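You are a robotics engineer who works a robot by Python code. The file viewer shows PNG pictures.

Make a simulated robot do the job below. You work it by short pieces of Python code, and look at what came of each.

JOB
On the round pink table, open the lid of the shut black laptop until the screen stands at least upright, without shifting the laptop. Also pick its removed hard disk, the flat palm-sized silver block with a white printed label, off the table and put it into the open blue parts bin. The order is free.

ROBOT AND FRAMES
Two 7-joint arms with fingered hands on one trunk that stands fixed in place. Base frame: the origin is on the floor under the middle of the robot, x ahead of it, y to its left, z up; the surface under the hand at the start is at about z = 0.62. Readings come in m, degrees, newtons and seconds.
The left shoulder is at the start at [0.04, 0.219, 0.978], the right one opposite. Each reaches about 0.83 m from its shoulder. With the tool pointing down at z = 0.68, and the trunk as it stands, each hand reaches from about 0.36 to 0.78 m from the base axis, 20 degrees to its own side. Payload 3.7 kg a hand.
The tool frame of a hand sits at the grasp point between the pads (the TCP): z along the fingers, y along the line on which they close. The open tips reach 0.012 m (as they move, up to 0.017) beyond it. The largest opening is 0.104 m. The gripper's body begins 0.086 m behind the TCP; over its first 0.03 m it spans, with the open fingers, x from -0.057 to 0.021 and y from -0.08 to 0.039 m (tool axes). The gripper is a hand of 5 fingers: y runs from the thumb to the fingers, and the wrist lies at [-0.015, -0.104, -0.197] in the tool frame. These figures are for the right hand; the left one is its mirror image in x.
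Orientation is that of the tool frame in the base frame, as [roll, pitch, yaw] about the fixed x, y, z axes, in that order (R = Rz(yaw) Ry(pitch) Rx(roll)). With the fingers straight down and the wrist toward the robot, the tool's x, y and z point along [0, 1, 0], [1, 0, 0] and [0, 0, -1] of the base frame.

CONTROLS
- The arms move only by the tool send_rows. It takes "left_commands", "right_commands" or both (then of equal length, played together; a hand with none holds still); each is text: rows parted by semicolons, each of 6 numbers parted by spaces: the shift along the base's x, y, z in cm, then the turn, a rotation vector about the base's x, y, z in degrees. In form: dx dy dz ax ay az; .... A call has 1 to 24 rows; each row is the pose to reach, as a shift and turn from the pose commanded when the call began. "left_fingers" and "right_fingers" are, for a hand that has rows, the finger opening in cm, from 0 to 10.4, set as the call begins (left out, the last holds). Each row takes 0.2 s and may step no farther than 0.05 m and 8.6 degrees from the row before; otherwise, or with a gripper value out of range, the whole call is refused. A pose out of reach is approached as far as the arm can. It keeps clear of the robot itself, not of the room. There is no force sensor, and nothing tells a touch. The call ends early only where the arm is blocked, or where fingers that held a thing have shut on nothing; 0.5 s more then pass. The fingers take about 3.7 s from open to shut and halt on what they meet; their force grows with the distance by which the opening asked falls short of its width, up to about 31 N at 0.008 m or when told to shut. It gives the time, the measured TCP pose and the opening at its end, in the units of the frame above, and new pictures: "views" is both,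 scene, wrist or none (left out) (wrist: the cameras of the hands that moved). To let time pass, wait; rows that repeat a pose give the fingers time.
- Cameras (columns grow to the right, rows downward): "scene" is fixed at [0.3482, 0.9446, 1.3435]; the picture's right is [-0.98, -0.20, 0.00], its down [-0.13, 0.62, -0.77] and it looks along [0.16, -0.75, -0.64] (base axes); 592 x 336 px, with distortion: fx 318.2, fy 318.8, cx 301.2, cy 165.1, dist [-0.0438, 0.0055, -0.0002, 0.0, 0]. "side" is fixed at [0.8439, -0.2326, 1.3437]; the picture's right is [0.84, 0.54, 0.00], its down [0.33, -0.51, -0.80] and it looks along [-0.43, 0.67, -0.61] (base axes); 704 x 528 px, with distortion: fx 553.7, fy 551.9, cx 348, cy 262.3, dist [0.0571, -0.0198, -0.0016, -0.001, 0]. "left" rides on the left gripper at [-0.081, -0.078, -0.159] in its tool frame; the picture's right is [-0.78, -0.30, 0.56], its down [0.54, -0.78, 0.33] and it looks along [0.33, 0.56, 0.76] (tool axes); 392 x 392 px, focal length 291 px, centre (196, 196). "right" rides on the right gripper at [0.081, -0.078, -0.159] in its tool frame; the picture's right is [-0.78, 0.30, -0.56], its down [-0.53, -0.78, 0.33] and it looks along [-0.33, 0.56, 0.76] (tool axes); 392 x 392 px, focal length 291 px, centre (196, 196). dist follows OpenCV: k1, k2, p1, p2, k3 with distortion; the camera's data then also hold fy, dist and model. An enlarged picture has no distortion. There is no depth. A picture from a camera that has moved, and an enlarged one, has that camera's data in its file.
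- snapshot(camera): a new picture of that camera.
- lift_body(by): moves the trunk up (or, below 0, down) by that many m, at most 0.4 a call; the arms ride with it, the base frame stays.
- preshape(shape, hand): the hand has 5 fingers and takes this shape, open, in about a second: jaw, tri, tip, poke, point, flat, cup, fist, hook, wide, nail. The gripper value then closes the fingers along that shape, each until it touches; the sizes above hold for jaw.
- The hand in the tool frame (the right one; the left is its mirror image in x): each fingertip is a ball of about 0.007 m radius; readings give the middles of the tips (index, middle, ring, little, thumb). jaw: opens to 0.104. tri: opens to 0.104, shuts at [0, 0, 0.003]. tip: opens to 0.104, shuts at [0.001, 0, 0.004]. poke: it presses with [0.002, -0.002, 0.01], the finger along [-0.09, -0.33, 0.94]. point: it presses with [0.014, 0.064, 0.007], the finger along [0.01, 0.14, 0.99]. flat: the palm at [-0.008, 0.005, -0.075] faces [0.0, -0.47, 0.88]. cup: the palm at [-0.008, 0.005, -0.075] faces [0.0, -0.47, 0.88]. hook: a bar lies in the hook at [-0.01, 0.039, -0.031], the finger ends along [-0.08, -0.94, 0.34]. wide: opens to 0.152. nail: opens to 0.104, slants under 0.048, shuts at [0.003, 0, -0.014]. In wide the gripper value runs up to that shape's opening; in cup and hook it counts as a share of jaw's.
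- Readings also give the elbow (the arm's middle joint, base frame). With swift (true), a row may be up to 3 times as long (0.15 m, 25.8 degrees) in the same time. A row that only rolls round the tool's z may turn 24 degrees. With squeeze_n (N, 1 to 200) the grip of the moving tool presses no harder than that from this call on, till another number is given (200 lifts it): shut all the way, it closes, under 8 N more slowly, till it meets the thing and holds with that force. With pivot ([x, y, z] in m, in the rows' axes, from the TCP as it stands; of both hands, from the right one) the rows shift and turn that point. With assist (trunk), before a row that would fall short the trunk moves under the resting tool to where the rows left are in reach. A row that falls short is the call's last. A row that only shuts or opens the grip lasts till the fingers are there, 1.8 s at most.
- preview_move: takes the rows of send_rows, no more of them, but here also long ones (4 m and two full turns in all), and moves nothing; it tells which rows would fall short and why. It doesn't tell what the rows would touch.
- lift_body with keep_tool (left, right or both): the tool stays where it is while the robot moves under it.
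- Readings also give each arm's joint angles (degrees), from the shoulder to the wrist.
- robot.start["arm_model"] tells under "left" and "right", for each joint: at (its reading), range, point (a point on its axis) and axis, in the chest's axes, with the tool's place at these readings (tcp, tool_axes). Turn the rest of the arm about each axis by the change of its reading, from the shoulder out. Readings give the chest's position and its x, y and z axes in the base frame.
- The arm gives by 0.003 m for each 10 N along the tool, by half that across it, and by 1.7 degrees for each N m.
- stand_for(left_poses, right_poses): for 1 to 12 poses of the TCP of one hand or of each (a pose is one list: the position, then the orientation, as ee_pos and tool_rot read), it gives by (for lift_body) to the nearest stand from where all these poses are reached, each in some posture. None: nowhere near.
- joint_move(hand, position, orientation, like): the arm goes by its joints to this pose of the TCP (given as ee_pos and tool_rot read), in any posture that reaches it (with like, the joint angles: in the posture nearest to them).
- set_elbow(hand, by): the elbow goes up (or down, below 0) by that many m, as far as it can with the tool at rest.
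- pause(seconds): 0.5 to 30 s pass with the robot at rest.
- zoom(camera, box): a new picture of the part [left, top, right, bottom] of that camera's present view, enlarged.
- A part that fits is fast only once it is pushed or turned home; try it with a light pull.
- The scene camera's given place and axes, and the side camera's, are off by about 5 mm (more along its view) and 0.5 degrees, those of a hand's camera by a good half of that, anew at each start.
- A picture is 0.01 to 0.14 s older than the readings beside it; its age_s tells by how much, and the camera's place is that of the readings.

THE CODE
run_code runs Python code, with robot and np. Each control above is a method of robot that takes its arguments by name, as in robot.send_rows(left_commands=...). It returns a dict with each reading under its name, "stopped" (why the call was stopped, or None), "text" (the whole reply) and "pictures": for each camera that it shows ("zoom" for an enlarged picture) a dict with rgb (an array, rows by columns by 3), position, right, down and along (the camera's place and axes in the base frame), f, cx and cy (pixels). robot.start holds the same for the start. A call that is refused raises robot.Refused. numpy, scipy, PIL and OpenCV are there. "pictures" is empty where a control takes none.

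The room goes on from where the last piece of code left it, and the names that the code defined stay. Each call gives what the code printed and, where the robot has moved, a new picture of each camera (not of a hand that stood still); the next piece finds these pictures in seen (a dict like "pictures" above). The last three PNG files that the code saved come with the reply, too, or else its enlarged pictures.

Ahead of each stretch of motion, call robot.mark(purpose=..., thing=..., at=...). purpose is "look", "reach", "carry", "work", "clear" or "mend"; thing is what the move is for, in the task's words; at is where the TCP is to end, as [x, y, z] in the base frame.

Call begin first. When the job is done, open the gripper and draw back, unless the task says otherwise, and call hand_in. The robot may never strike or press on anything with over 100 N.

Request:
begin()

```text
The code runs in /workdir/runs/start0.
clock: 0.0
left_ee_pos: [0.4012, 0.4333, 1.0785]
left_tool_rot: [180.0, 0.1, 90.0]
left_opening: 0.1036
left_shape: jaw
left_fingertips: [[-0.0068, 0.0578, 0.0024], [0.0109, 0.0584, 0.004], [0.0279, 0.0604, 0.0004], [0.0434, 0.0571, -0.0187], [-0.0003, -0.0588, 0.003]]
left_joint angles: [6.1, 119.0, 24.2, 91.4, 114.6, -80.2, 12.8]
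left_elbow: [0.0426, 0.4927, 1.1405]
right_ee_pos: [0.4508, 0.0898, 1.0596]
right_tool_rot: [-179.9, 0.0, 89.9]
right_opening: 0.1037
right_shape: jaw
right_fingertips: [[0.0065, 0.0582, 0.0029], [-0.011, 0.0593, 0.004], [-0.029, 0.0592, 0.0004], [-0.0433, 0.0573, -0.0191], [0.0001, -0.0592, 0.0018]]
right_joint angles: [124.7, 0.2, -79.1, 75.5, -95.0, 100.0, -105.1]
right_elbow: [0.2995, -0.2008, 1.1609]
trunk travel left (down, up): [-0.214, 0.257]
chest position: [0.0004, 0.0029, 0.9771]
chest axes: [[1.0, 0.0, -0.0005], [0.0, 1.0, -0.0023], [0.0005, 0.0023, 1.0]]
at 0 s; pictures: scene, right, left, side
```

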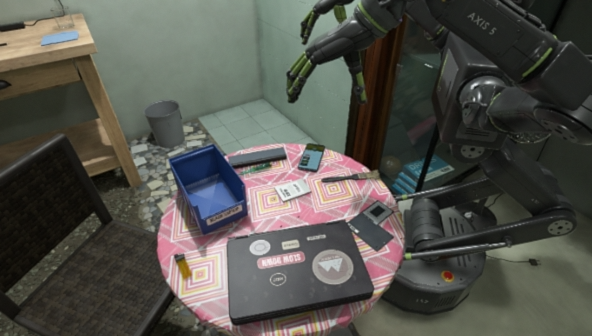

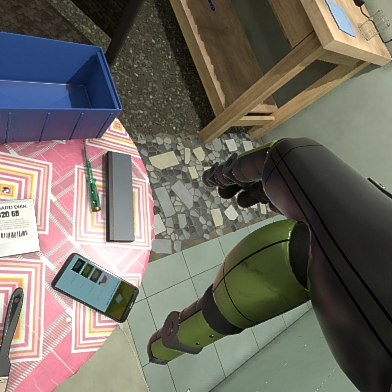

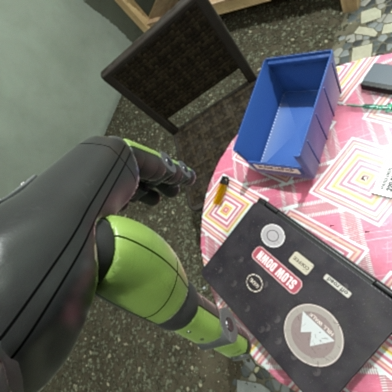

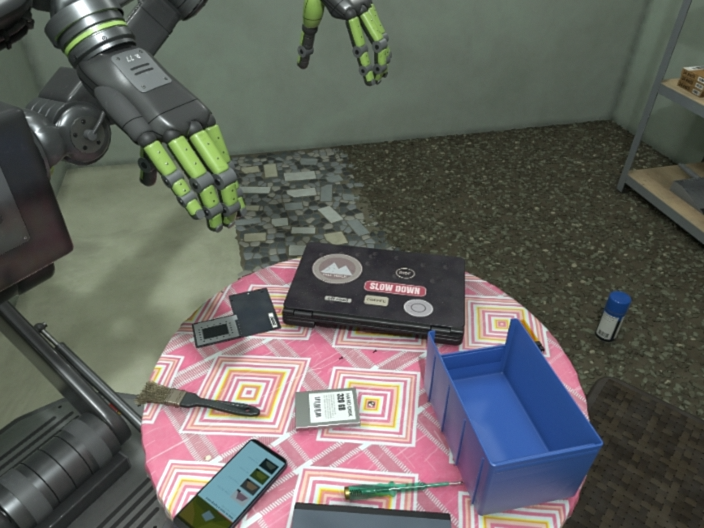

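```python
import json
print(robot.start.keys())
for k,v in robot.start.items():
    if k not in ('pictures',): print(k, v)
for k,p in robot.start['pictures'].items():
    print(k, {a:b for a,b in p.items() if a!='rgb'})
z1=robot.zoom(camera='side', box=[260,220,500,400])
z2=robot.zoom(camera='scene', box=[200,200,400,336])
z3=robot.zoom(camera='side', box=[270,360,390,450])
for z in (z1,z2,z3):
    p=z['pictures']['zoom']; print(p['rgb'].shape,{a:b for a,b in p.items() if a!='rgb'})
```

```text
dict_keys(['stopped', 'text', 'clock', 'left_ee_pos', 'left_tool_rot', 'left_opening', 'left_shape', 'left_fingertips', 'left_joint angles', 'left_elbow', 'right_ee_pos', 'right_tool_rot', 'right_opening', 'right_shape', 'right_fingertips', 'right_joint angles', 'right_elbow', 'trunk travel left (down, up)', 'chest position', 'chest axes', 'pictures', 'arm_model'])
stopped None
text clock: 0.0
left_ee_pos: [0.4012, 0.4333, 1.0785]
left_tool_rot: [180.0, 0.1, 90.0]
left_opening: 0.1036
left_shape: jaw
left_fingertips: [[-0.0068, 0.0578, 0.0024], [0.0109, 0.0584, 0.004], [0.0279, 0.0604, 0.0004], [0.0434, 0.0571, -0.0187], [-0.0003, -0.0588, 0.003]]
left_joint angles: [6.1, 119.0, 24.2, 91.4, 114.6, -80.2, 12.8]
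left_elbow: [0.0426, 0.4927, 1.1405]
right_ee_pos: [0.4508, 0.0898, 1.0596]
right_tool_rot: [-179.9, 0.0, 89.9]
right_opening: 0.1037
right_shape: jaw
right_fingertips: [[0.0065, 0.0582, 0.0029], [-0.011, 0.0593, 0.004], [-0.029, 0.0592, 0.0004], [-0.0433, 0.0573, -0.0191], [0.0001, -0.0592, 0.0018]]
right_joint angles: [124.7, 0.2, -79.1, 75.5, -95.0, 100.0, -105.1]
right_elbow: [0.2995, -0.2008, 1.1609]
trunk travel left (down, up): [-0.214, 0.257]
chest position: [0.0004, 0.0029, 0.9771]
chest axes: [[1.0, 0.0, -0.0005], [0.0, 1.0, -0.0023], [0.0005, 0.0023, 1.0]]
clock 0.0
left_ee_pos [0.4012, 0.4333, 1.0785]
left_tool_rot [180.0, 0.1, 90.0]
left_opening 0.1036
left_shape jaw
left_fingertips [[-0.0068, 0.0578, 0.0024], [0.0109, 0.0584, 0.004], [0.0279, 0.0604, 0.0004], [0.0434, 0.0571, -0.0187], [-0.0003, -0.0588, 0.003]]
left_joint angles [6.1, 119.0, 24.2, 91.4, 114.6, -80.2, 12.8]
left_elbow [0.0426, 0.4927, 1.1405]
right_ee_pos [0.4508, 0.0898, 1.0596]
right_tool_rot [-179.9, 0.0, 89.9]
right_opening 0.1037
right_shape jaw
right_fingertips [[0.0065, 0.0582, 0.0029], [-0.011, 0.0593, 0.004], [-0.029, 0.0592, 0.0004], [-0.0433, 0.0573, -0.0191], [0.0001, -0.0592, 0.0018]]
right_joint angles [124.7, 0.2, -79.1, 75.5, -95.0, 100.0, -105.1]
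right_elbow [0.2995, -0.2008, 1.1609]
trunk travel left (down, up) [-0.214, 0.257]
chest position [0.0004, 0.0029, 0.9771]
chest axes [[1.0, 0.0, -0.0005], [0.0, 1.0, -0.0023], [0.0005, 0.0023, 1.0]]
arm_model {'left': {'at': [6.06, 118.96, 24.23, 91.37, 114.61, -80.19, 12.83], 'range': [[-66.0, 170.0], [-23.0, 147.0], [-147.0, 147.0], [2.0, 144.0], [-164.0, 164.0], [-115.0, 115.0], [-172.0, 172.0]], 'point': [[0.0395, 0.1483, 0.001], [0.0395, 0.2169, 0.0011], [0.0346, 0.3, 0.0471], [0.0406, 0.49, 0.1635], [0.1214, 0.4868, 0.2148], [0.2946, 0.4428, 0.3028], [0.3277, 0.443, 0.2589]], 'axis': [[0.0, -1.0, -0.0023], [0.9944, -0.0002, 0.1061], [0.0514, -0.8739, -0.4834], [0.4928, 0.4432, -0.7488], [-0.8696, 0.2206, -0.4417], [-0.1774, -0.9745, -0.1374], [-0.6023, -0.003, 0.7983]], 'slides': [False, False, False, False, False, False, False], 'tcp': [0.3991, 0.4286, 0.1055], 'tool_axes': [[0.0001, 1.0, 0.0038], [1.0, -0.0001, 0.0006], [0.0006, 0.0038, -1.0]]}, 'right': {'at': [124.71, 0.16, -79.07, 75.54, -94.98, 99.95, -105.12], 'range': [[-66.0, 170.0], [-23.0, 147.0], [-147.0, 147.0], [2.0, 144.0], [-164.0, 164.0], [-115.0, 115.0], [-172.0, 172.0]], 'point': [[0.0395, -0.1529, 0.0003], [0.0395, -0.2214, 0.0001], [0.1177, -0.2218, 0.0543], [0.298, -0.2031, 0.184], [0.3241, -0.1192, 0.2221], [0.3446, 0.0699, 0.2812], [0.3777, 0.07, 0.2373]], 'axis': [[0.0, -1.0, -0.0023], [0.5699, 0.0019, -0.8217], [0.8217, -0.0042, 0.5699], [-0.56, -0.1915, 0.8061], [0.1028, 0.9493, 0.297], [-0.7704, 0.2648, -0.58], [0.602, 0.0026, -0.7985]], 'slides': [False, False, False, False, False, False, False], 'tcp': [0.4491, 0.0856, 0.0841], 'tool_axes': [[0.0018, 1.0, 0.0046], [1.0, -0.0018, 0.0003], [0.0003, 0.0046, -1.0]]}}
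scene {'position': array([0.3482, 0.9446, 1.3435]), 'right': array([-0.9792, -0.2028,  0.    ]), 'down': array([-0.1293,  0.6243, -0.7704]), 'along': array([ 0.1562, -0.7544, -0.6376]), 'f': 318.2, 'cx': 301.2, 'cy': 165.1, 'fy': 318.8, 'dist': array([-0.0438,  0.0055, -0.0002,  0.    ,  0.    ]), 'model': 'radial', 'age_s': 0.115}
right {'position': array([0.3727, 0.1733, 1.2202]), 'right': array([ 0.2963, -0.7762,  0.5565]), 'down': array([-0.7776, -0.5343, -0.3313]), 'along': array([ 0.5545, -0.3346, -0.7619]), 'f': 291.2, 'cx': 196.0, 'cy': 196.0, 'age_s': 0.124}
left {'position': array([0.3225, 0.3523, 1.2386]), 'right': array([-0.2953, -0.7771, -0.5558]), 'down': array([-0.7767,  0.534 , -0.3338]), 'along': array([ 0.5563,  0.3332, -0.7613]), 'f': 291.2, 'cx': 196.0, 'cy': 196.0, 'age_s': 0.137}
side {'position': array([ 0.8439, -0.2326,  1.3437]), 'right': array([0.8428, 0.5383, 0.    ]), 'down': array([ 0.3259, -0.5102, -0.7959]), 'along': array([-0.4284,  0.6708, -0.6054]), 'f': 553.7, 'cx': 348.0, 'cy': 262.3, 'fy': 551.9, 'dist': array([ 0.0571, -0.0198, -0.0016, -0.001 ,  0.    ]), 'model': 'radial', 'age_s': 0.137}
(525, 704, 3) {'position': array([ 0.8439, -0.2326,  1.3437]), 'right': array([0.8428, 0.5383, 0.    ]), 'down': array([ 0.3259, -0.5102, -0.7959]), 'along': array([-0.4284,  0.6708, -0.6054]), 'f': 1612.2, 'cx': 259.2, 'cy': 123.4, 'age_s': 0.137}
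(335, 592, 3) {'position': array([0.3482, 0.9446, 1.3435]), 'right': array([-0.9792, -0.2028,  0.    ]), 'down': array([-0.1293,  0.6243, -0.7704]), 'along': array([ 0.1562, -0.7544, -0.6376]), 'f': 767.8, 'cx': 298.9, 'cy': -84.3, 'age_s': 0.115}
(525, 704, 3) {'position': array([ 0.8439, -0.2326,  1.3437]), 'right': array([0.8428, 0.5383, 0.    ]), 'down': array([ 0.3259, -0.5102, -0.7959]), 'along': array([-0.4284,  0.6708, -0.6054]), 'f': 3243.4, 'cx': 456.7, 'cy': -573.2, 'age_s': 0.137}
at 0 s; pictures: 002_zoom.png, 003_zoom.png, 004_zoom.png
```

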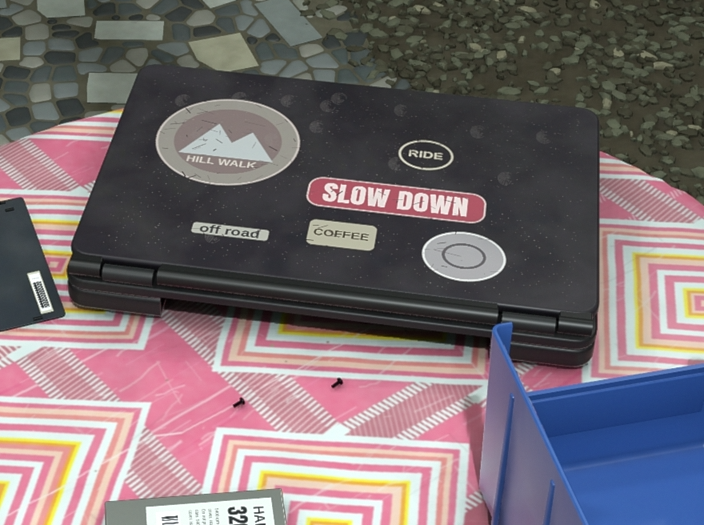

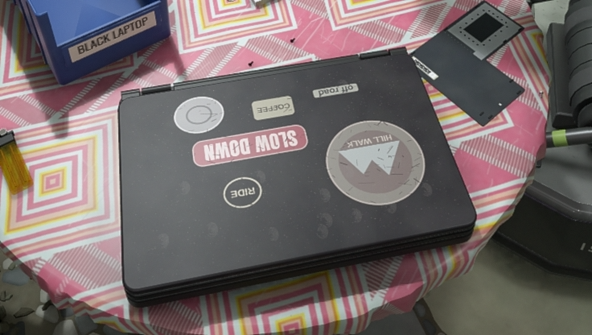

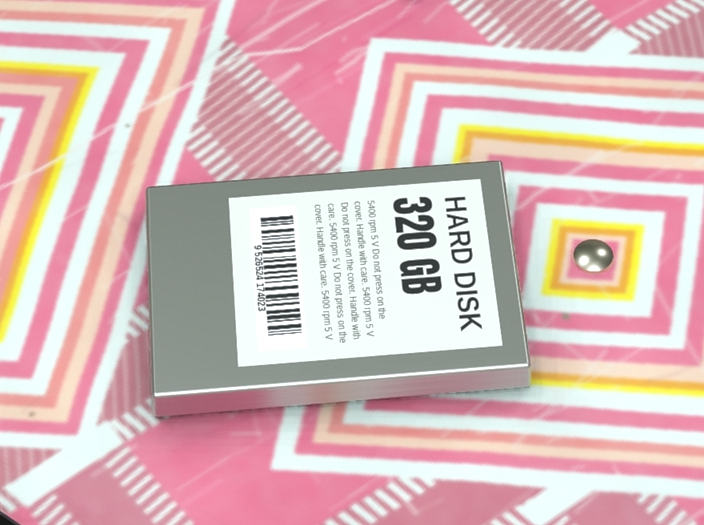

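```python
from PIL import Image
import cv2
Z={}
def zm(name,cam,box,save=True):
    z=robot.zoom(camera=cam, box=box); p=z['pictures']['zoom']; Z[name]=p
    if save: Image.fromarray(p['rgb']).save(name+'.png')
    return p
def ray(p,u,v):
    x=(u-p['cx'])/p['f']; y=(v-p['cy'])/p.get('fy',p['f'])
    if 'dist' in p:
        K=np.array([[p['f'],0,p['cx']],[0,p['fy'],p['cy']],[0,0,1]])
        x,y=cv2.undistortPoints(np.array([[[u,v]]],float),K,np.array(p['dist']))[0,0]
    d=np.array(p['right'])*x+np.array(p['down'])*y+np.array(p['along'])
    return np.array(p['position']),d/np.linalg.norm(d)
def onz(p,u,v,z):
    o,d=ray(p,u,v); return o+d*(z-o[2])/d[2]
def tri(*obs):
    A=np.zeros((3,3));b=np.zeros(3);R=[]
    for p,u,v in obs:
        o,d=ray(p,u,v);M=np.eye(3)-np.outer(d,d);A+=M;b+=M@o;R.append((o,M))
    X=np.linalg.solve(A,b)
    return X,[round(float(np.linalg.norm(M@(X-o))),4) for o,M in R]
def proj(p,X):
    X=np.array(X)-np.array(p['position']);z=X@np.array(p['along']);x=X@np.array(p['right'])/z;y=X@np.array(p['down'])/z
    if 'dist' in p:
        k1,k2,p1,p2,k3=p['dist'];r=x*x+y*y;s=1+k1*r+k2*r*r+k3*r**3
        x,y=x*s+2*p1*x*y+p2*(r+2*x*x),y*s+p1*(r+2*y*y)+2*p2*x*y
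    return np.array([p['cx']+p['f']*x,p['cy']+p.get('fy',p['f'])*y])
Z['z1']=z1['pictures']['zoom'];Z['z2']=z2['pictures']['zoom'];Z['z3']=z3['pictures']['zoom']
zm('a','scene',[215,280,315,336]);zm('b','scene',[290,265,390,321]);zm('c','scene',[265,170,325,204])
```

```text
at 0 s; pictures: a.png, b.png, c.png
```

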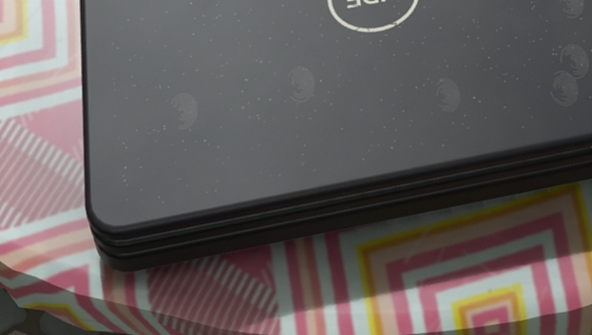

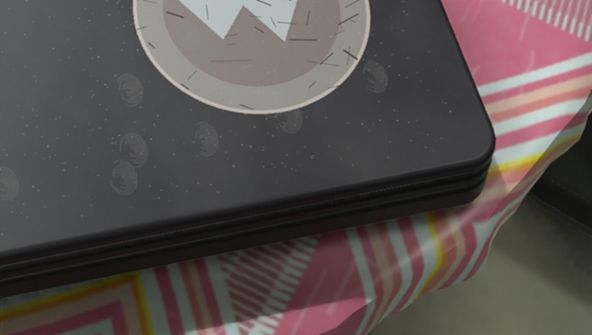

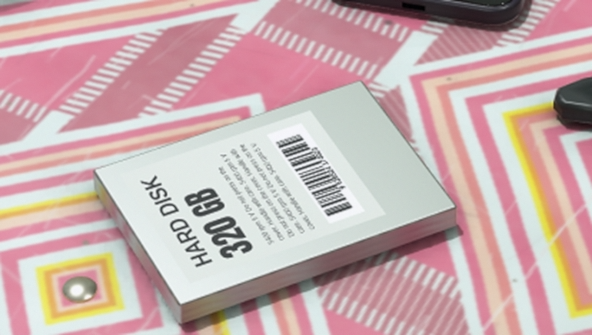

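```python
zm('d','left',[190,185,392,392]);zm('e','right',[0,180,100,280])
p=zm('f','scene',[275,290,335,324],save=False)
im=(255*(p['rgb']/255.)**0.5).astype(np.uint8);Image.fromarray(im).resize((1184,670),Image.BICUBIC).save('f.png')
```

```text
at 0 s; pictures: d.png, e.png, f.png
```

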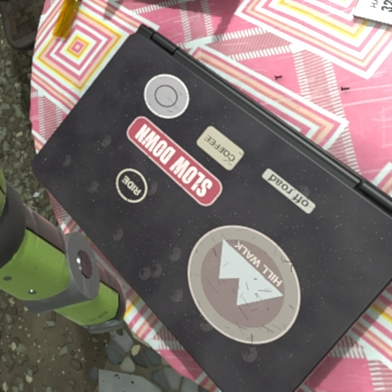

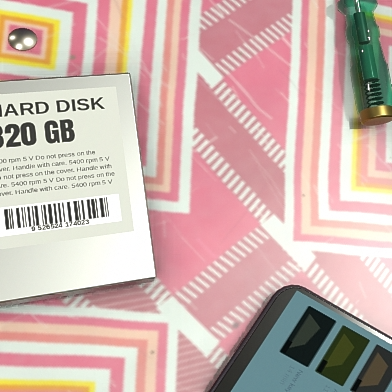

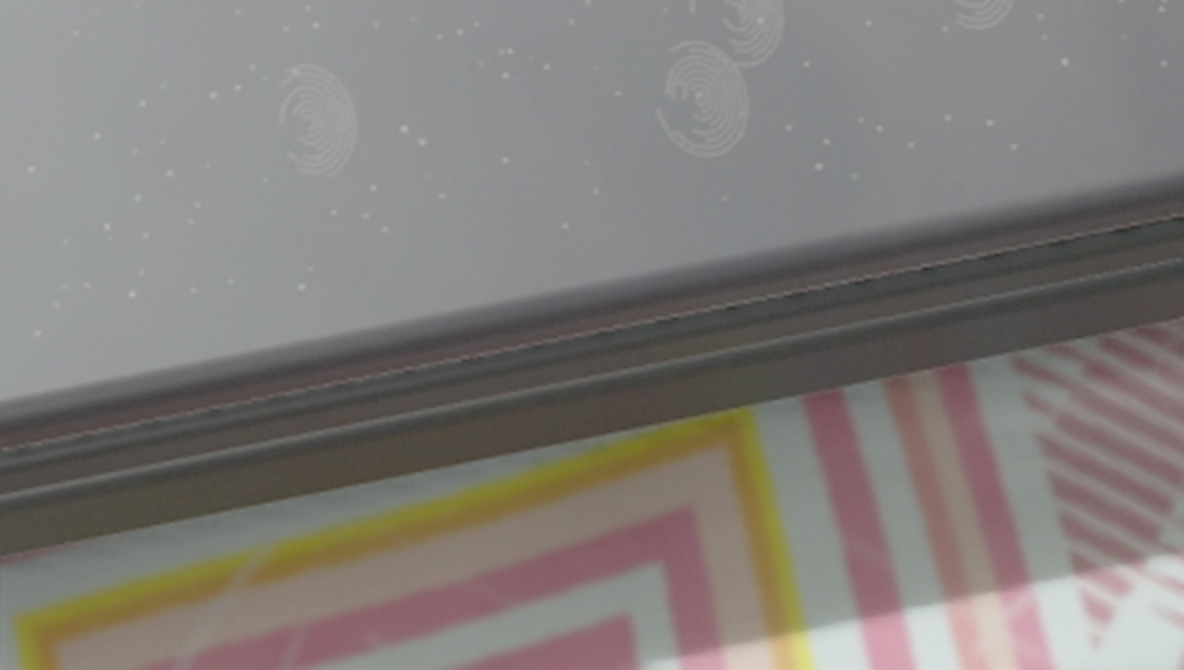

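```python
np.set_printoptions(precision=4,suppress=True)
F={'ride':[('z1',426,154),('z2',243,192),('d',131,185)],
'circ':[('z1',464,257),('z2',199,114),('d',166,96)],
'hill':[('z1',228,142),('z2',375,162),('d',244,284)],
'off':[('z1',230,231),('z2',336,90),('d',288,191)],
'cof':[('z1',341,235),('z2',273,107),('d',221,148)],
'dH':[('z3',501,161),('c',181,305)],
'dK':[('z3',529,366),('c',94,171),('e',129,73)],
'd3':[('z3',155,395),('c',360,82),('e',155,278)],
'd4':[('z3',146,187),('c',456,206)],
'dome':[('z3',593,256),('c',79,289),('e',22,40)],
's1':[('z1',338,383),('z2',251,64),('d',278,77)],
's2':[('z1',240,403),('z2',294,41),('d',345,89)],
}
for k,o in F.items():
    print(k,*tri(*[(Z[n],u,v) for n,u,v in o]), '| two', *tri(*[(Z[n],u,v) for n,u,v in o[:2]]))
zm('g','side',[270,235,340,335]);zm('h','side',[410,245,490,355]);zm('i','side',[400,300,620,528])
```

```text
ride [0.4801 0.5559 0.6598] [0.0049, 0.0049, 0.0029] | two [0.4792 0.5582 0.6605] [0.0045, 0.0045]
circ [0.5489 0.4773 0.6592] [0.0047, 0.0053, 0.0025] | two [0.5484 0.4794 0.6596] [0.0048, 0.0048]
hill [0.3572 0.4948 0.6575] [0.0046, 0.0061, 0.0038] | two [0.3576 0.4975 0.6587] [0.0048, 0.0048]
off [0.4112 0.4168 0.6601] [0.0045, 0.0053, 0.0024] | two [0.411  0.4188 0.6605] [0.0047, 0.0047]
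cof [0.4733 0.4523 0.6596] [0.0048, 0.0058, 0.0029] | two [0.4731 0.4547 0.6603] [0.005, 0.005]
dH [0.5373 0.28   0.6303] [0.0052, 0.0052] | two [0.5373 0.28   0.6303] [0.0052, 0.0052]
dK [0.5807 0.2258 0.6304] [0.006, 0.0053, 0.0011] | two [0.5801 0.2262 0.63  ] [0.0056, 0.0056]
d3 [0.5032 0.1645 0.6304] [0.0055, 0.0058, 0.0009] | two [0.5031 0.1652 0.6305] [0.0057, 0.0057]
d4 [0.4602 0.2184 0.631 ] [0.0057, 0.0057] | two [0.4602 0.2184 0.631 ] [0.0057, 0.0057]
dome [0.5732 0.2715 0.622 ] [0.0059, 0.0055, 0.0006] | two [0.5729 0.2718 0.6218] [0.0056, 0.0056]
s1 [0.5205 0.3704 0.623 ] [0.005, 0.006, 0.0034] | two [0.5199 0.3732 0.623 ] [0.0051, 0.0051]
s2 [0.4785 0.3243 0.6227] [0.0044, 0.0055, 0.0035] | two [0.4778 0.3272 0.6226] [0.0044, 0.0044]
at 0 s; pictures: g.png, h.png, i.png
```

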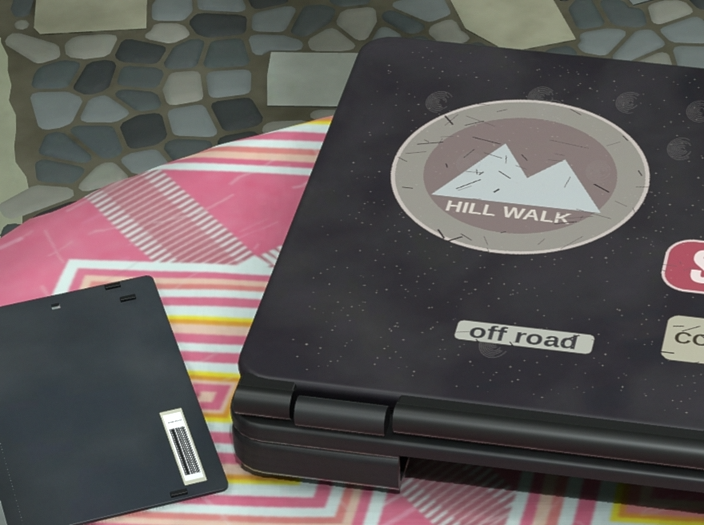

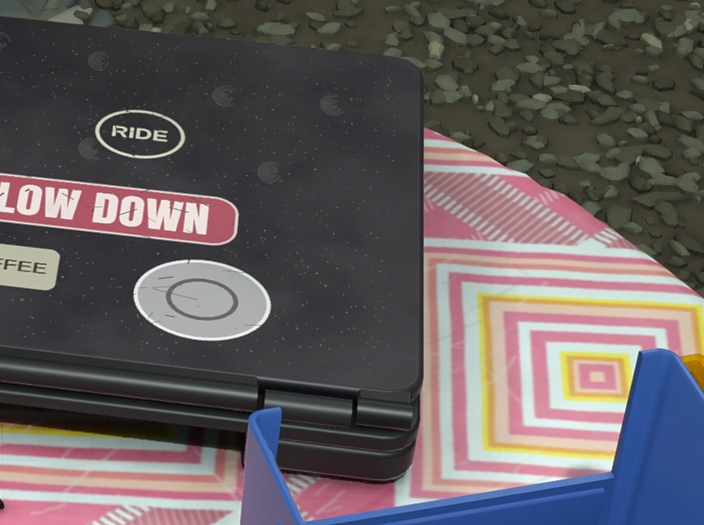

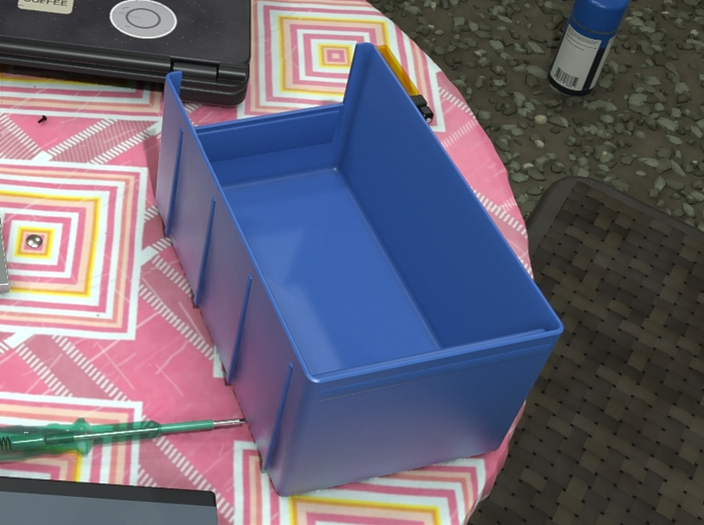

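```python
zm('j','scene',[150,135,270,240]);zm('k','right',[0,20,140,160]);zm('l','left',[220,40,365,185])
```

```text
at 0 s; pictures: j.png, k.png, l.png
```

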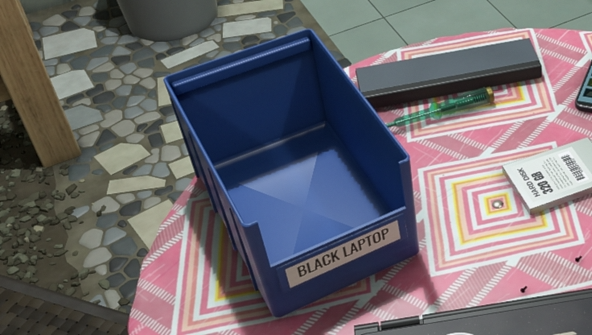

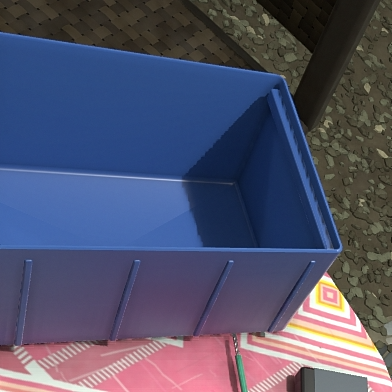

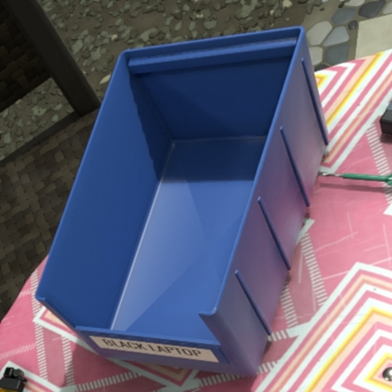

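```python
def enh(name,cam,box,g=0.5,s=2):
    p=zm(name,cam,box,save=False)
    im=(255*(p['rgb']/255.)**g).astype(np.uint8);h,w=im.shape[:2]
    Image.fromarray(im).resize((w*s,h*s),Image.BICUBIC).save(name+'.png')
    q=dict(p);q['f']=p['f']*s;q['cx']=(p['cx']+0.5)*s-0.5;q['cy']=(p['cy']+0.5)*s-0.5;q['rgb']=np.array(Image.open(name+'.png'));Z[name]=q
    return q
enh('m','scene',[215,303,263,330]);enh('n','scene',[340,278,388,305]);enh('o','side',[274,295,324,333],s=1)
```

```text
at 0 s; pictures: m.png, n.png, o.png
```

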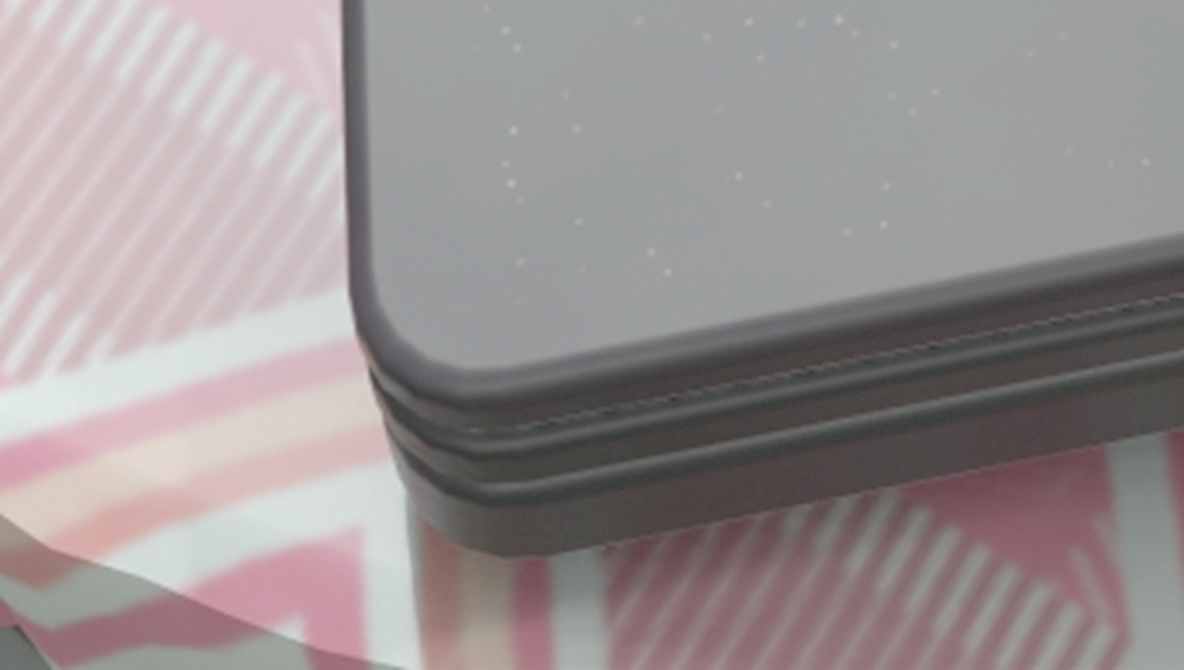

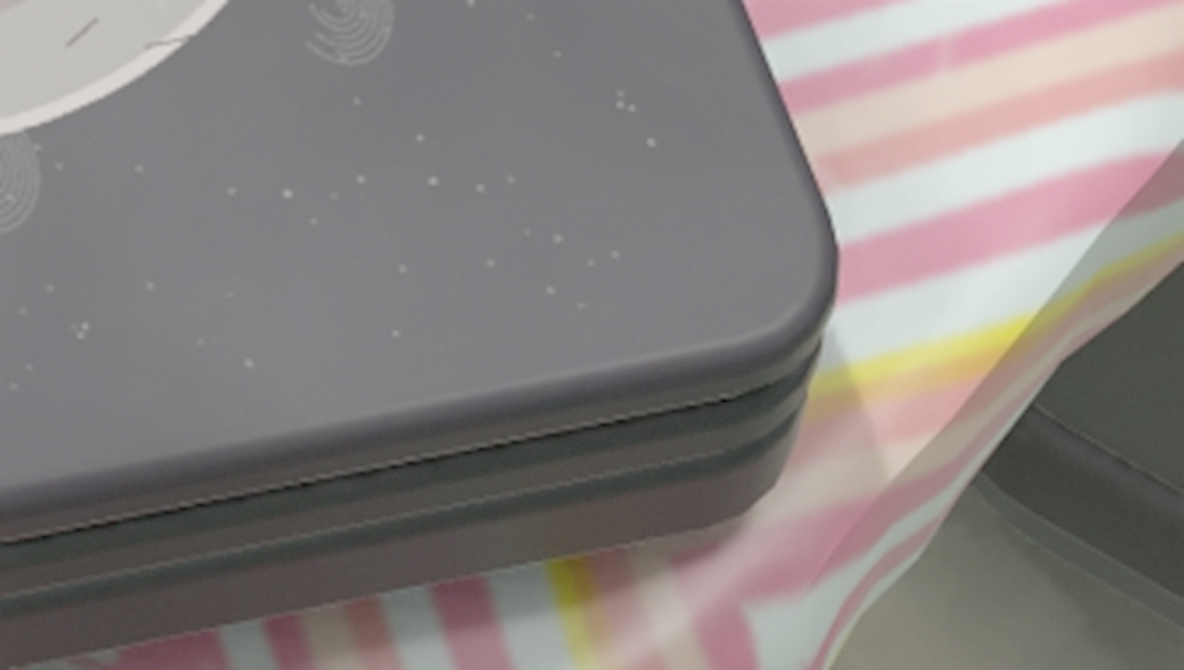

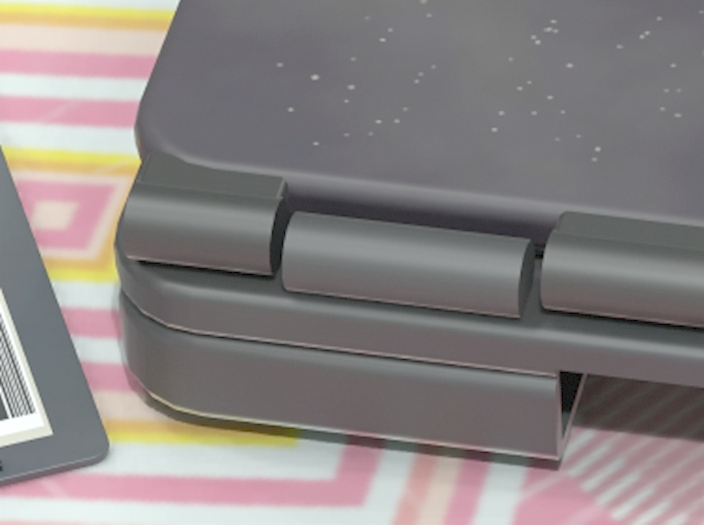

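```python
from scipy.optimize import least_squares
from scipy.spatial.transform import Rotation as Rot
camof={'z1':'side','z2':'scene','z3':'side','a':'scene','b':'scene','c':'scene','d':'left','e':'right','f':'scene','g':'side','h':'side','i':'side','j':'scene','k':'right','l':'left','m':'scene','n':'scene','o':'side'}
F.update({'b1':[('i',311,379),('j',311,29),('k',340,250),('l',302,28)],
'b2':[('i',562,330),('j',164,77),('k',283,77),('l',122,52)],
'b3':[('i',168,73),('j',408,157),('l',214,315)],
'b4':[('i',370,44),('j',244,225),('l',37,297)]})
cams=['scene','side','left','right']
def corr(p,c):
    q=dict(p);B=np.array([p['right'],p['down'],p['along']]).T
    q['position']=np.array(p['position'])+B@c[:3]
    B2=B@Rot.from_rotvec(c[3:]).as_matrix()
    q['right'],q['down'],q['along']=B2.T
    return q
sig={'scene':np.r_[.004,.004,.007,[np.radians(.4)]*3],'side':np.r_[.004,.004,.007,[np.radians(.4)]*3],'left':np.r_[.002,.002,.004,[np.radians(.25)]*3],'right':np.r_[.002,.002,.004,[np.radians(.25)]*3]}
KNOWN={}
def BA():
    names=list(F);X0=np.array([tri(*[(Z[n],u,v) for n,u,v in F[k]])[0] for k in names])
    def res(x):
        C={c:x[6*i:6*i+6] for i,c in enumerate(cams)};X=x[24:].reshape(-1,3);r=[]
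        for c in cams:r+=list(C[c]/sig[c])
        P={n:corr(Z[n],C[camof[n]]) for n in camof}
        for k,Xi in zip(names,X):
            for n,u,v in F[k]: r+=list((proj(P[n],Xi)-[u,v])/1.2)
        for k,(Xi,ob,s) in KNOWN.items():
            for n,u,v in ob: r+=list((proj(P[n],Xi)-[u,v])/s)
        L=np.array([X[names.index(k)][2] for k in ['ride','circ','hill','off','cof']]);r+=list((L-L.mean())/.0004)
        L=np.array([X[names.index(k)][2] for k in ['dH','dK','d3','d4']]);r+=list((L-L.mean())/.0002)
        L=np.array([X[names.index(k)][2] for k in ['b1','b2','b3','b4']]);r+=list((L-L.mean())/.0007)
        return np.array(r)
    s=least_squares(res,np.r_[np.zeros(24),X0.ravel()],x_scale=.01)
    C={c:s.x[6*i:6*i+6] for i,c in enumerate(cams)}
    return C,dict(zip(names,s.x[24:].reshape(-1,3))),s.cost
C,PX,cost=BA();print(cost)
for c in C:print(c,C[c][:3],np.degrees(C[c][3:]))
for k in PX:print(k,PX[k])
def CZ(n):return corr(Z[n],C[camof[n]])
def topdown(p,z,x0,x1,y0,y1,s=1000):
    xs=np.arange(x0,x1,1/s);ys=np.arange(y1,y0,-1/s)
    G=np.stack(list(np.meshgrid(xs,ys))+[np.full((len(ys),len(xs)),z)],-1)
    uv=proj(p,G)
    im=cv2.remap(p['rgb'],uv[0].astype(np.float32),uv[1].astype(np.float32),cv2.INTER_LINEAR)
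    return im
S=robot.start['pictures']
a=topdown(corr(S['scene'],C['scene']),0.62,0.15,0.95,0,0.8,800);b=topdown(corr(S['side'],C['side']),0.62,0.15,0.95,0,0.8,800)
im=np.hstack([a,b]).copy()
for i in range(0,1280,80):cv2.line(im,(i+40,0),(i+40,640),(255,255,255),1)
for i in range(0,640,80):cv2.line(im,(0,i),(1280,i),(255,255,255),1)
Image.fromarray(im).save('top.png')
```

```text
12.055549566361648
scene [ 0.0026 -0.0006  0.0031] [ 0.2678  0.2136 -0.0268]
side [ 0.0007 -0.0008 -0.0037] [-0.0962  0.0776 -0.3248]
left [-0.0012 -0.      0.    ] [-0.0376 -0.0906  0.1058]
right [-0.0002  0.0006  0.0036] [-0.1447  0.0244 -0.0123]
ride [0.4793 0.5544 0.6625]
circ [0.548  0.4758 0.6624]
hill [0.357  0.4933 0.6621]
off [0.4107 0.4158 0.6624]
cof [0.4725 0.4511 0.6624]
dH [0.537  0.2763 0.633 ]
dK [0.5797 0.2224 0.633 ]
d3 [0.5026 0.1616 0.633 ]
d4 [0.4597 0.2149 0.6331]
dome [0.5725 0.268  0.6246]
s1 [0.5198 0.3693 0.6259]
s2 [0.4782 0.3235 0.6253]
b1 [0.7858 0.184  0.7484]
b2 [0.8892 0.2859 0.7485]
b3 [0.6232 0.3467 0.7486]
b4 [0.7265 0.4478 0.7483]
at 0 s; pictures: top.png
```

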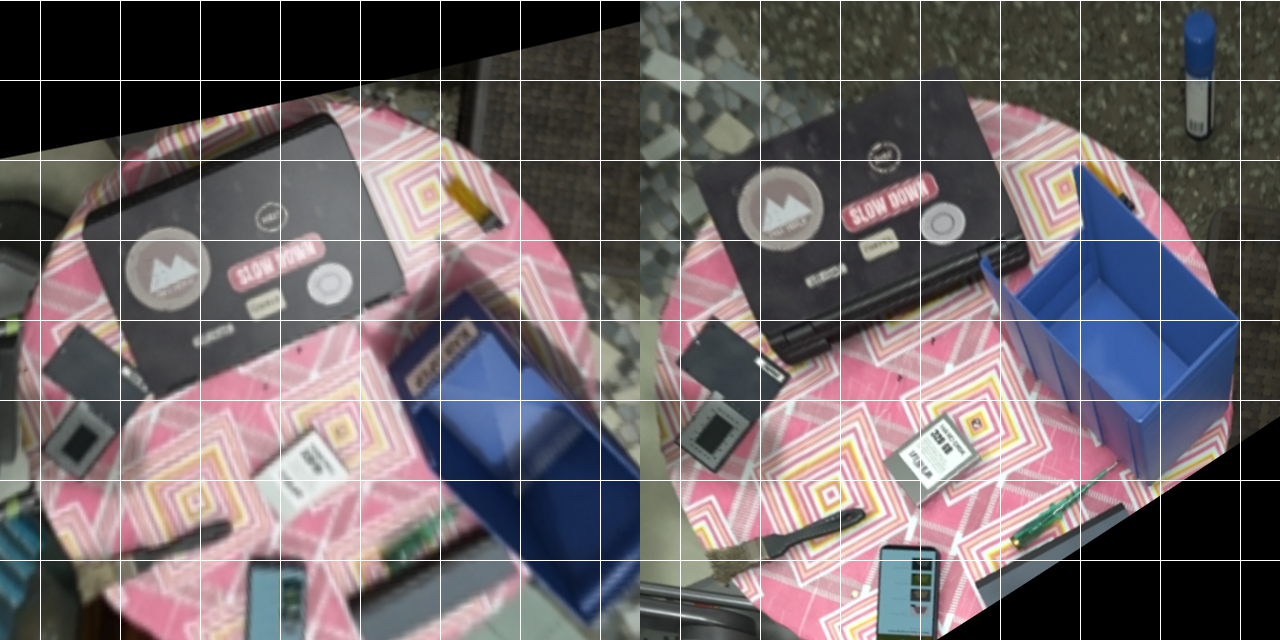

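```python
def Rm(rpy):return Rot.from_euler('xyz',rpy,degrees=True).as_matrix()
def tips(r,h):return np.array(r[h+'_ee_pos'])+np.array(r[h+'_fingertips'])@Rm(r[h+'_tool_rot']).T
def show(name,cam,box,pts=(),rad=0.007,g=0.8,s=1,usec=True):
    q=enh(name,cam,box,g=g,s=s);camof[name]=cam
    p=corr(q,C[cam]) if usec else q
    im=q['rgb'].copy()
    for X in pts:
        uv=proj(p,X);d=(np.array(X)-p['position'])@p['along']
        if d>0 and abs(uv).max()<5000:
            cv2.circle(im,(int(uv[0]*16),int(uv[1]*16)),int(16*p['f']*rad/d),(255,0,0),1,cv2.LINE_AA,4)
    Image.fromarray(im).save(name+'.png')
r=robot.start
T=np.vstack([tips(r,'left'),tips(r,'right')])
show('p','side',[125,150,255,245],T);show('q','scene',[275,50,375,112],T,s=2);show('r','left',[130,130,270,380],T,s=2)
```

```text
at 0 s; pictures: p.png, q.png, r.png
```

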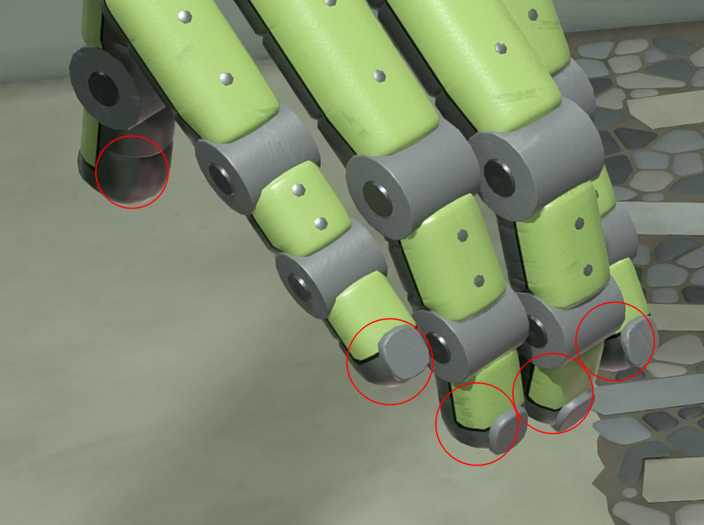

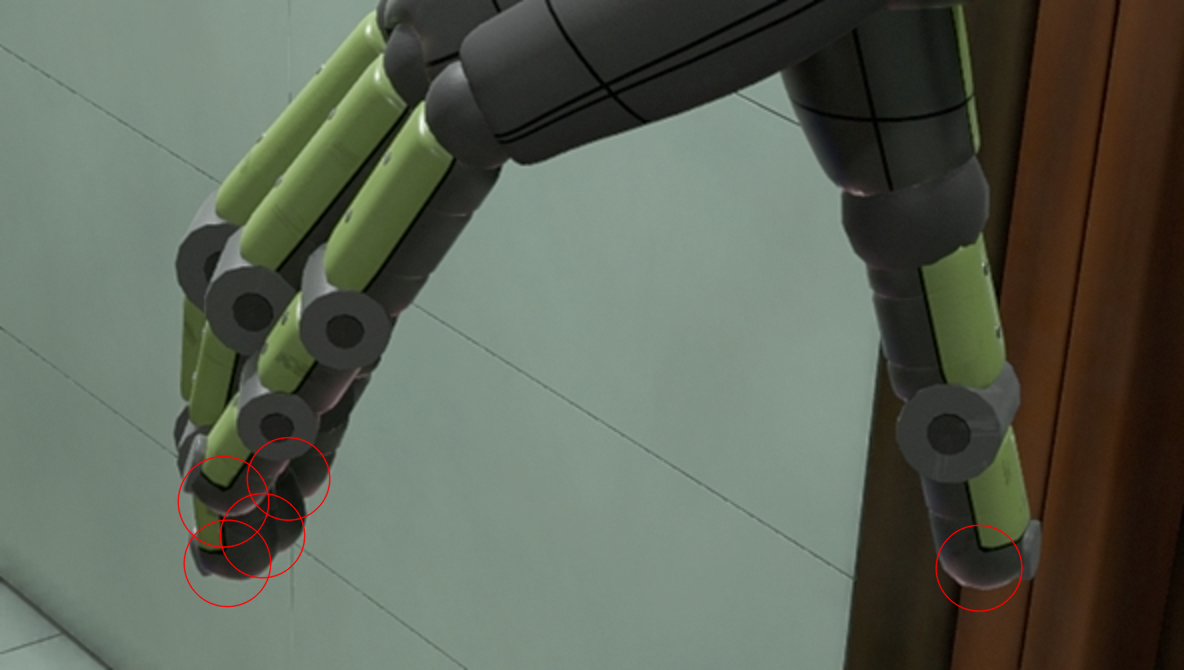

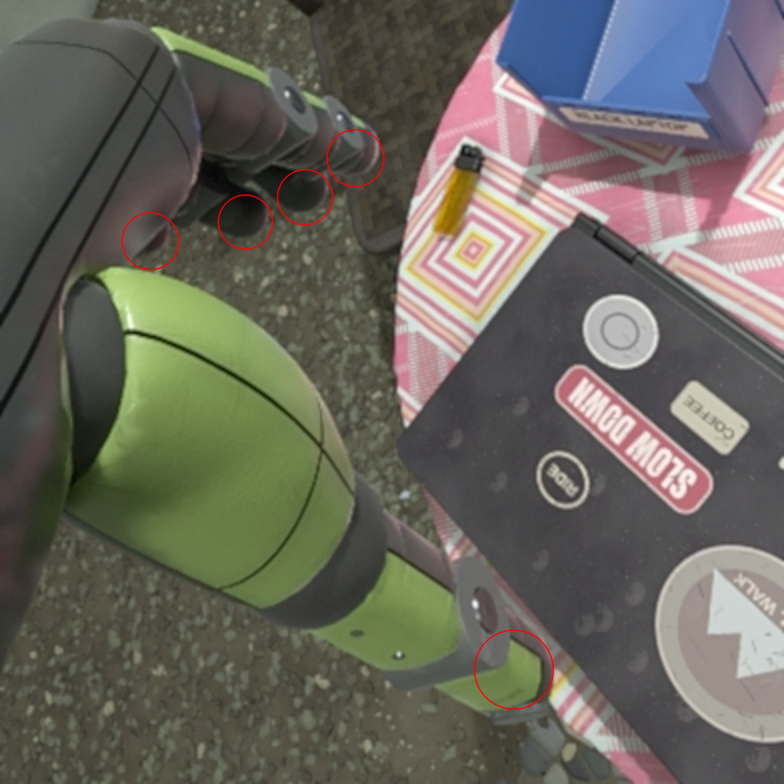

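```python
zl=0.6624
# lid silhouette points (about 2 mm under the top)
for n,pts in {'m':[(342,10),(350,290),(600,385),(1180,260)],'n':[(742,3),(828,210),(700,372),(5,518)],'g':[(357,52),(241,355),(400,39),(700,67)],'h':[(2,19),(400,56),(424,80),(423,370)]}.items():
    for u,v in pts:print(n,(u,v),onz(CZ(n),u,v,zl-0.002))
a=topdown(CZ('z2'),zl,0.22,0.70,0.30,0.72,1400);b=topdown(CZ('z1'),zl,0.22,0.70,0.30,0.72,1400)
Image.fromarray(np.hstack([a,b])).save('top.png')
```

```text
m (342, 10) [0.5726 0.6331 0.6604]
m (350, 290) [0.5622 0.6575 0.6604]
m (600, 385) [0.5371 0.661  0.6604]
m (1180, 260) [0.4896 0.6398 0.6604]
n (742, 3) [0.2656 0.5061 0.6604]
n (828, 210) [0.2568 0.5266 0.6604]
n (700, 372) [0.2682 0.5457 0.6604]
n (5, 518) [0.3309 0.5733 0.6604]
g (357, 52) [0.2554 0.5268 0.6604]
g (241, 355) [0.3303 0.3544 0.6604]
g (400, 39) [0.2647 0.5438 0.6604]
g (700, 67) [0.3776 0.5941 0.6604]
h (2, 19) [0.3882 0.5957 0.6604]
h (400, 56) [0.5473 0.6668 0.6604]
h (424, 80) [0.563  0.6564 0.6604]
h (423, 370) [0.6345 0.4883 0.6604]
at 0 s; pictures: top.png
```

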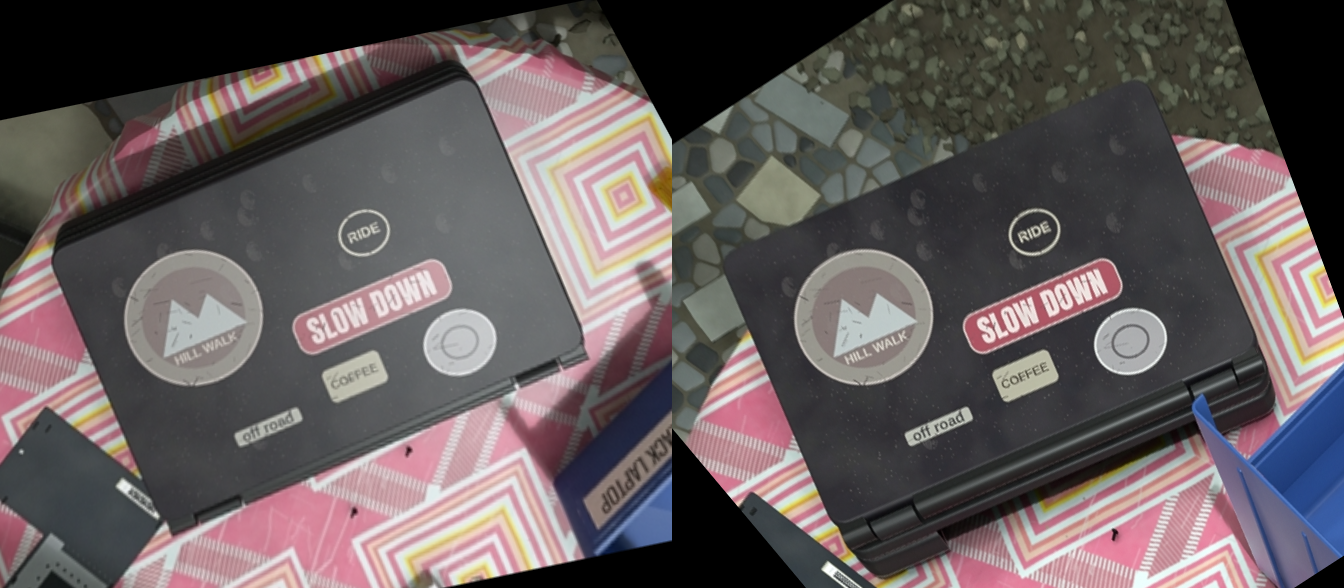

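```python
AM=robot.start['arm_model']
def fk(h,q,chest):
    m=AM[h];R=np.eye(3);t=np.zeros(3);pts=[]
    for i in range(7):
        p=np.array(m['point'][i]);a=np.array(m['axis'][i]);pts.append(R@p+t+chest)
        Ri=Rot.from_rotvec(a/np.linalg.norm(a)*np.radians(q[i]-m['at'][i])).as_matrix()
        t=R@(p-Ri@p)+t;R=R@Ri
    return R@np.array(m['tcp'])+t+chest,R@np.array(m['tool_axes']).T,np.array(pts)
def ik(h,P,R,q0,chest,w=2e-5):
    lo,hi=np.array(AM[h]['range']).T
    def res(q):
        p,r,_=fk(h,q,chest);return np.r_[p-P,0.2*Rot.from_matrix(r@R.T).as_rotvec(),w*(q-q0)]
    s=least_squares(res,np.clip(q0,lo+2.1,hi-2.1),bounds=(lo+2,hi-2));return s.x,np.linalg.norm(s.fun[:6])
def rv(a,deg):a=np.array(a,float);return Rot.from_rotvec(a/np.linalg.norm(a)*np.radians(deg)).as_matrix()
R0=np.array([[0,1,0],[1,0,0],[0,0,-1.]]).T
def ori(yaw,lean=0,ldir=None):
    # tool y heading = yaw ; fingers swung by lean toward heading ldir
    if ldir is None:ldir=yaw
    l=np.radians(ldir);return rv([np.sin(l),-np.cos(l),0],lean)@rv([0,0,1],yaw)@R0
def pose(P,R):return [float(x) for x in list(P)+list(Rot.from_matrix(R).as_euler('xyz',degrees=True))]
ang=np.radians(23.5);U=np.array([np.cos(ang),np.sin(ang),0]);N=np.array([-np.sin(ang),np.cos(ang),0]);EZ=np.array([0,0,1.])
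def L(u,n,z):return U*u+N*n+EZ*z
disk=np.mean([PX[k] for k in ['dH','dK','d3','d4']],0);binc=np.mean([PX[k] for k in ['b1','b2','b3','b4']],0)
A=np.array([.7071,-.7071,0]);W=np.array([.7071,.7071,0]);print(disk,binc)
# bin's front wall top and floor
print('front wall',tri((CZ('i'),196,127),(CZ('j'),405,207),(CZ('l'),222,343)),tri((CZ('i'),343,103),(CZ('j'),270,264),(CZ('l'),77,327)))
for n,u,v in [('i',335,168),('j',327,122),('j',214,166),('k',235,183),('l',173,141)]:
    X=onz(CZ(n),u,v,0.626)-binc;print(n,X@A,X@W)
print('floor corner',tri((CZ('j'),214,166),(CZ('k'),235,183),(CZ('l'),173,141)))
for yaw,lean in [(-45,10),(-35,8),(-30,6),(-25,5),(-25,7),(-20,4)]:
    P=binc-0.042*A-0.008*W;P[2]=0.64;R=ori(yaw,lean,17)
    wr=P+R@np.array([.015,-.104,-.197])
    print(yaw,lean,P,np.linalg.norm((wr-[.04,.219,0])[:2]),wr[2],robot.stand_for(left_poses=[pose(P,R)])['text'])
zm('s','side',[30,0,400,240]);zm('t','scene',[260,0,480,125])
```

```text
[0.5198 0.2188 0.633 ] [0.7562 0.3161 0.7485]
front wall (array([0.6354, 0.3558, 0.6944]), [0.01, 0.0052, 0.0051]) (array([0.7195, 0.4404, 0.6938]), [0.0004, 0.0002, 0.0005])
i -0.11276778471531139 0.06839771706853794
j 0.11304965779471708 -0.06956561803396064
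j 0.11142573688155054 0.054853679472288044
k 0.1113822662407917 0.06944329347730704
l 0.11359456460783744 0.06935006911003612
floor corner (array([0.8702, 0.2852, 0.6389]), [0.0047, 0.0026, 0.0029])
-45 10 [0.7208 0.3402 0.64  ] 0.6174416082964936 0.8278285812907369 by: None
-35 8 [0.7208 0.3402 0.64  ] 0.6074264356763773 0.8278167723117063 by: None
-30 6 [0.7208 0.3402 0.64  ] 0.6062781322047918 0.8296535455506274 by: None
-25 5 [0.7208 0.3402 0.64  ] 0.6023324540153072 0.8303891228686695 by: None
-25 7 [0.7208 0.3402 0.64  ] 0.5957392948791684 0.8273358660067494 by: None
-20 4 [0.7208 0.3402 0.64  ] 0.5989607823331462 0.8313559856223803 by: None
at 0 s; pictures: scene, side, s.png, t.png
```

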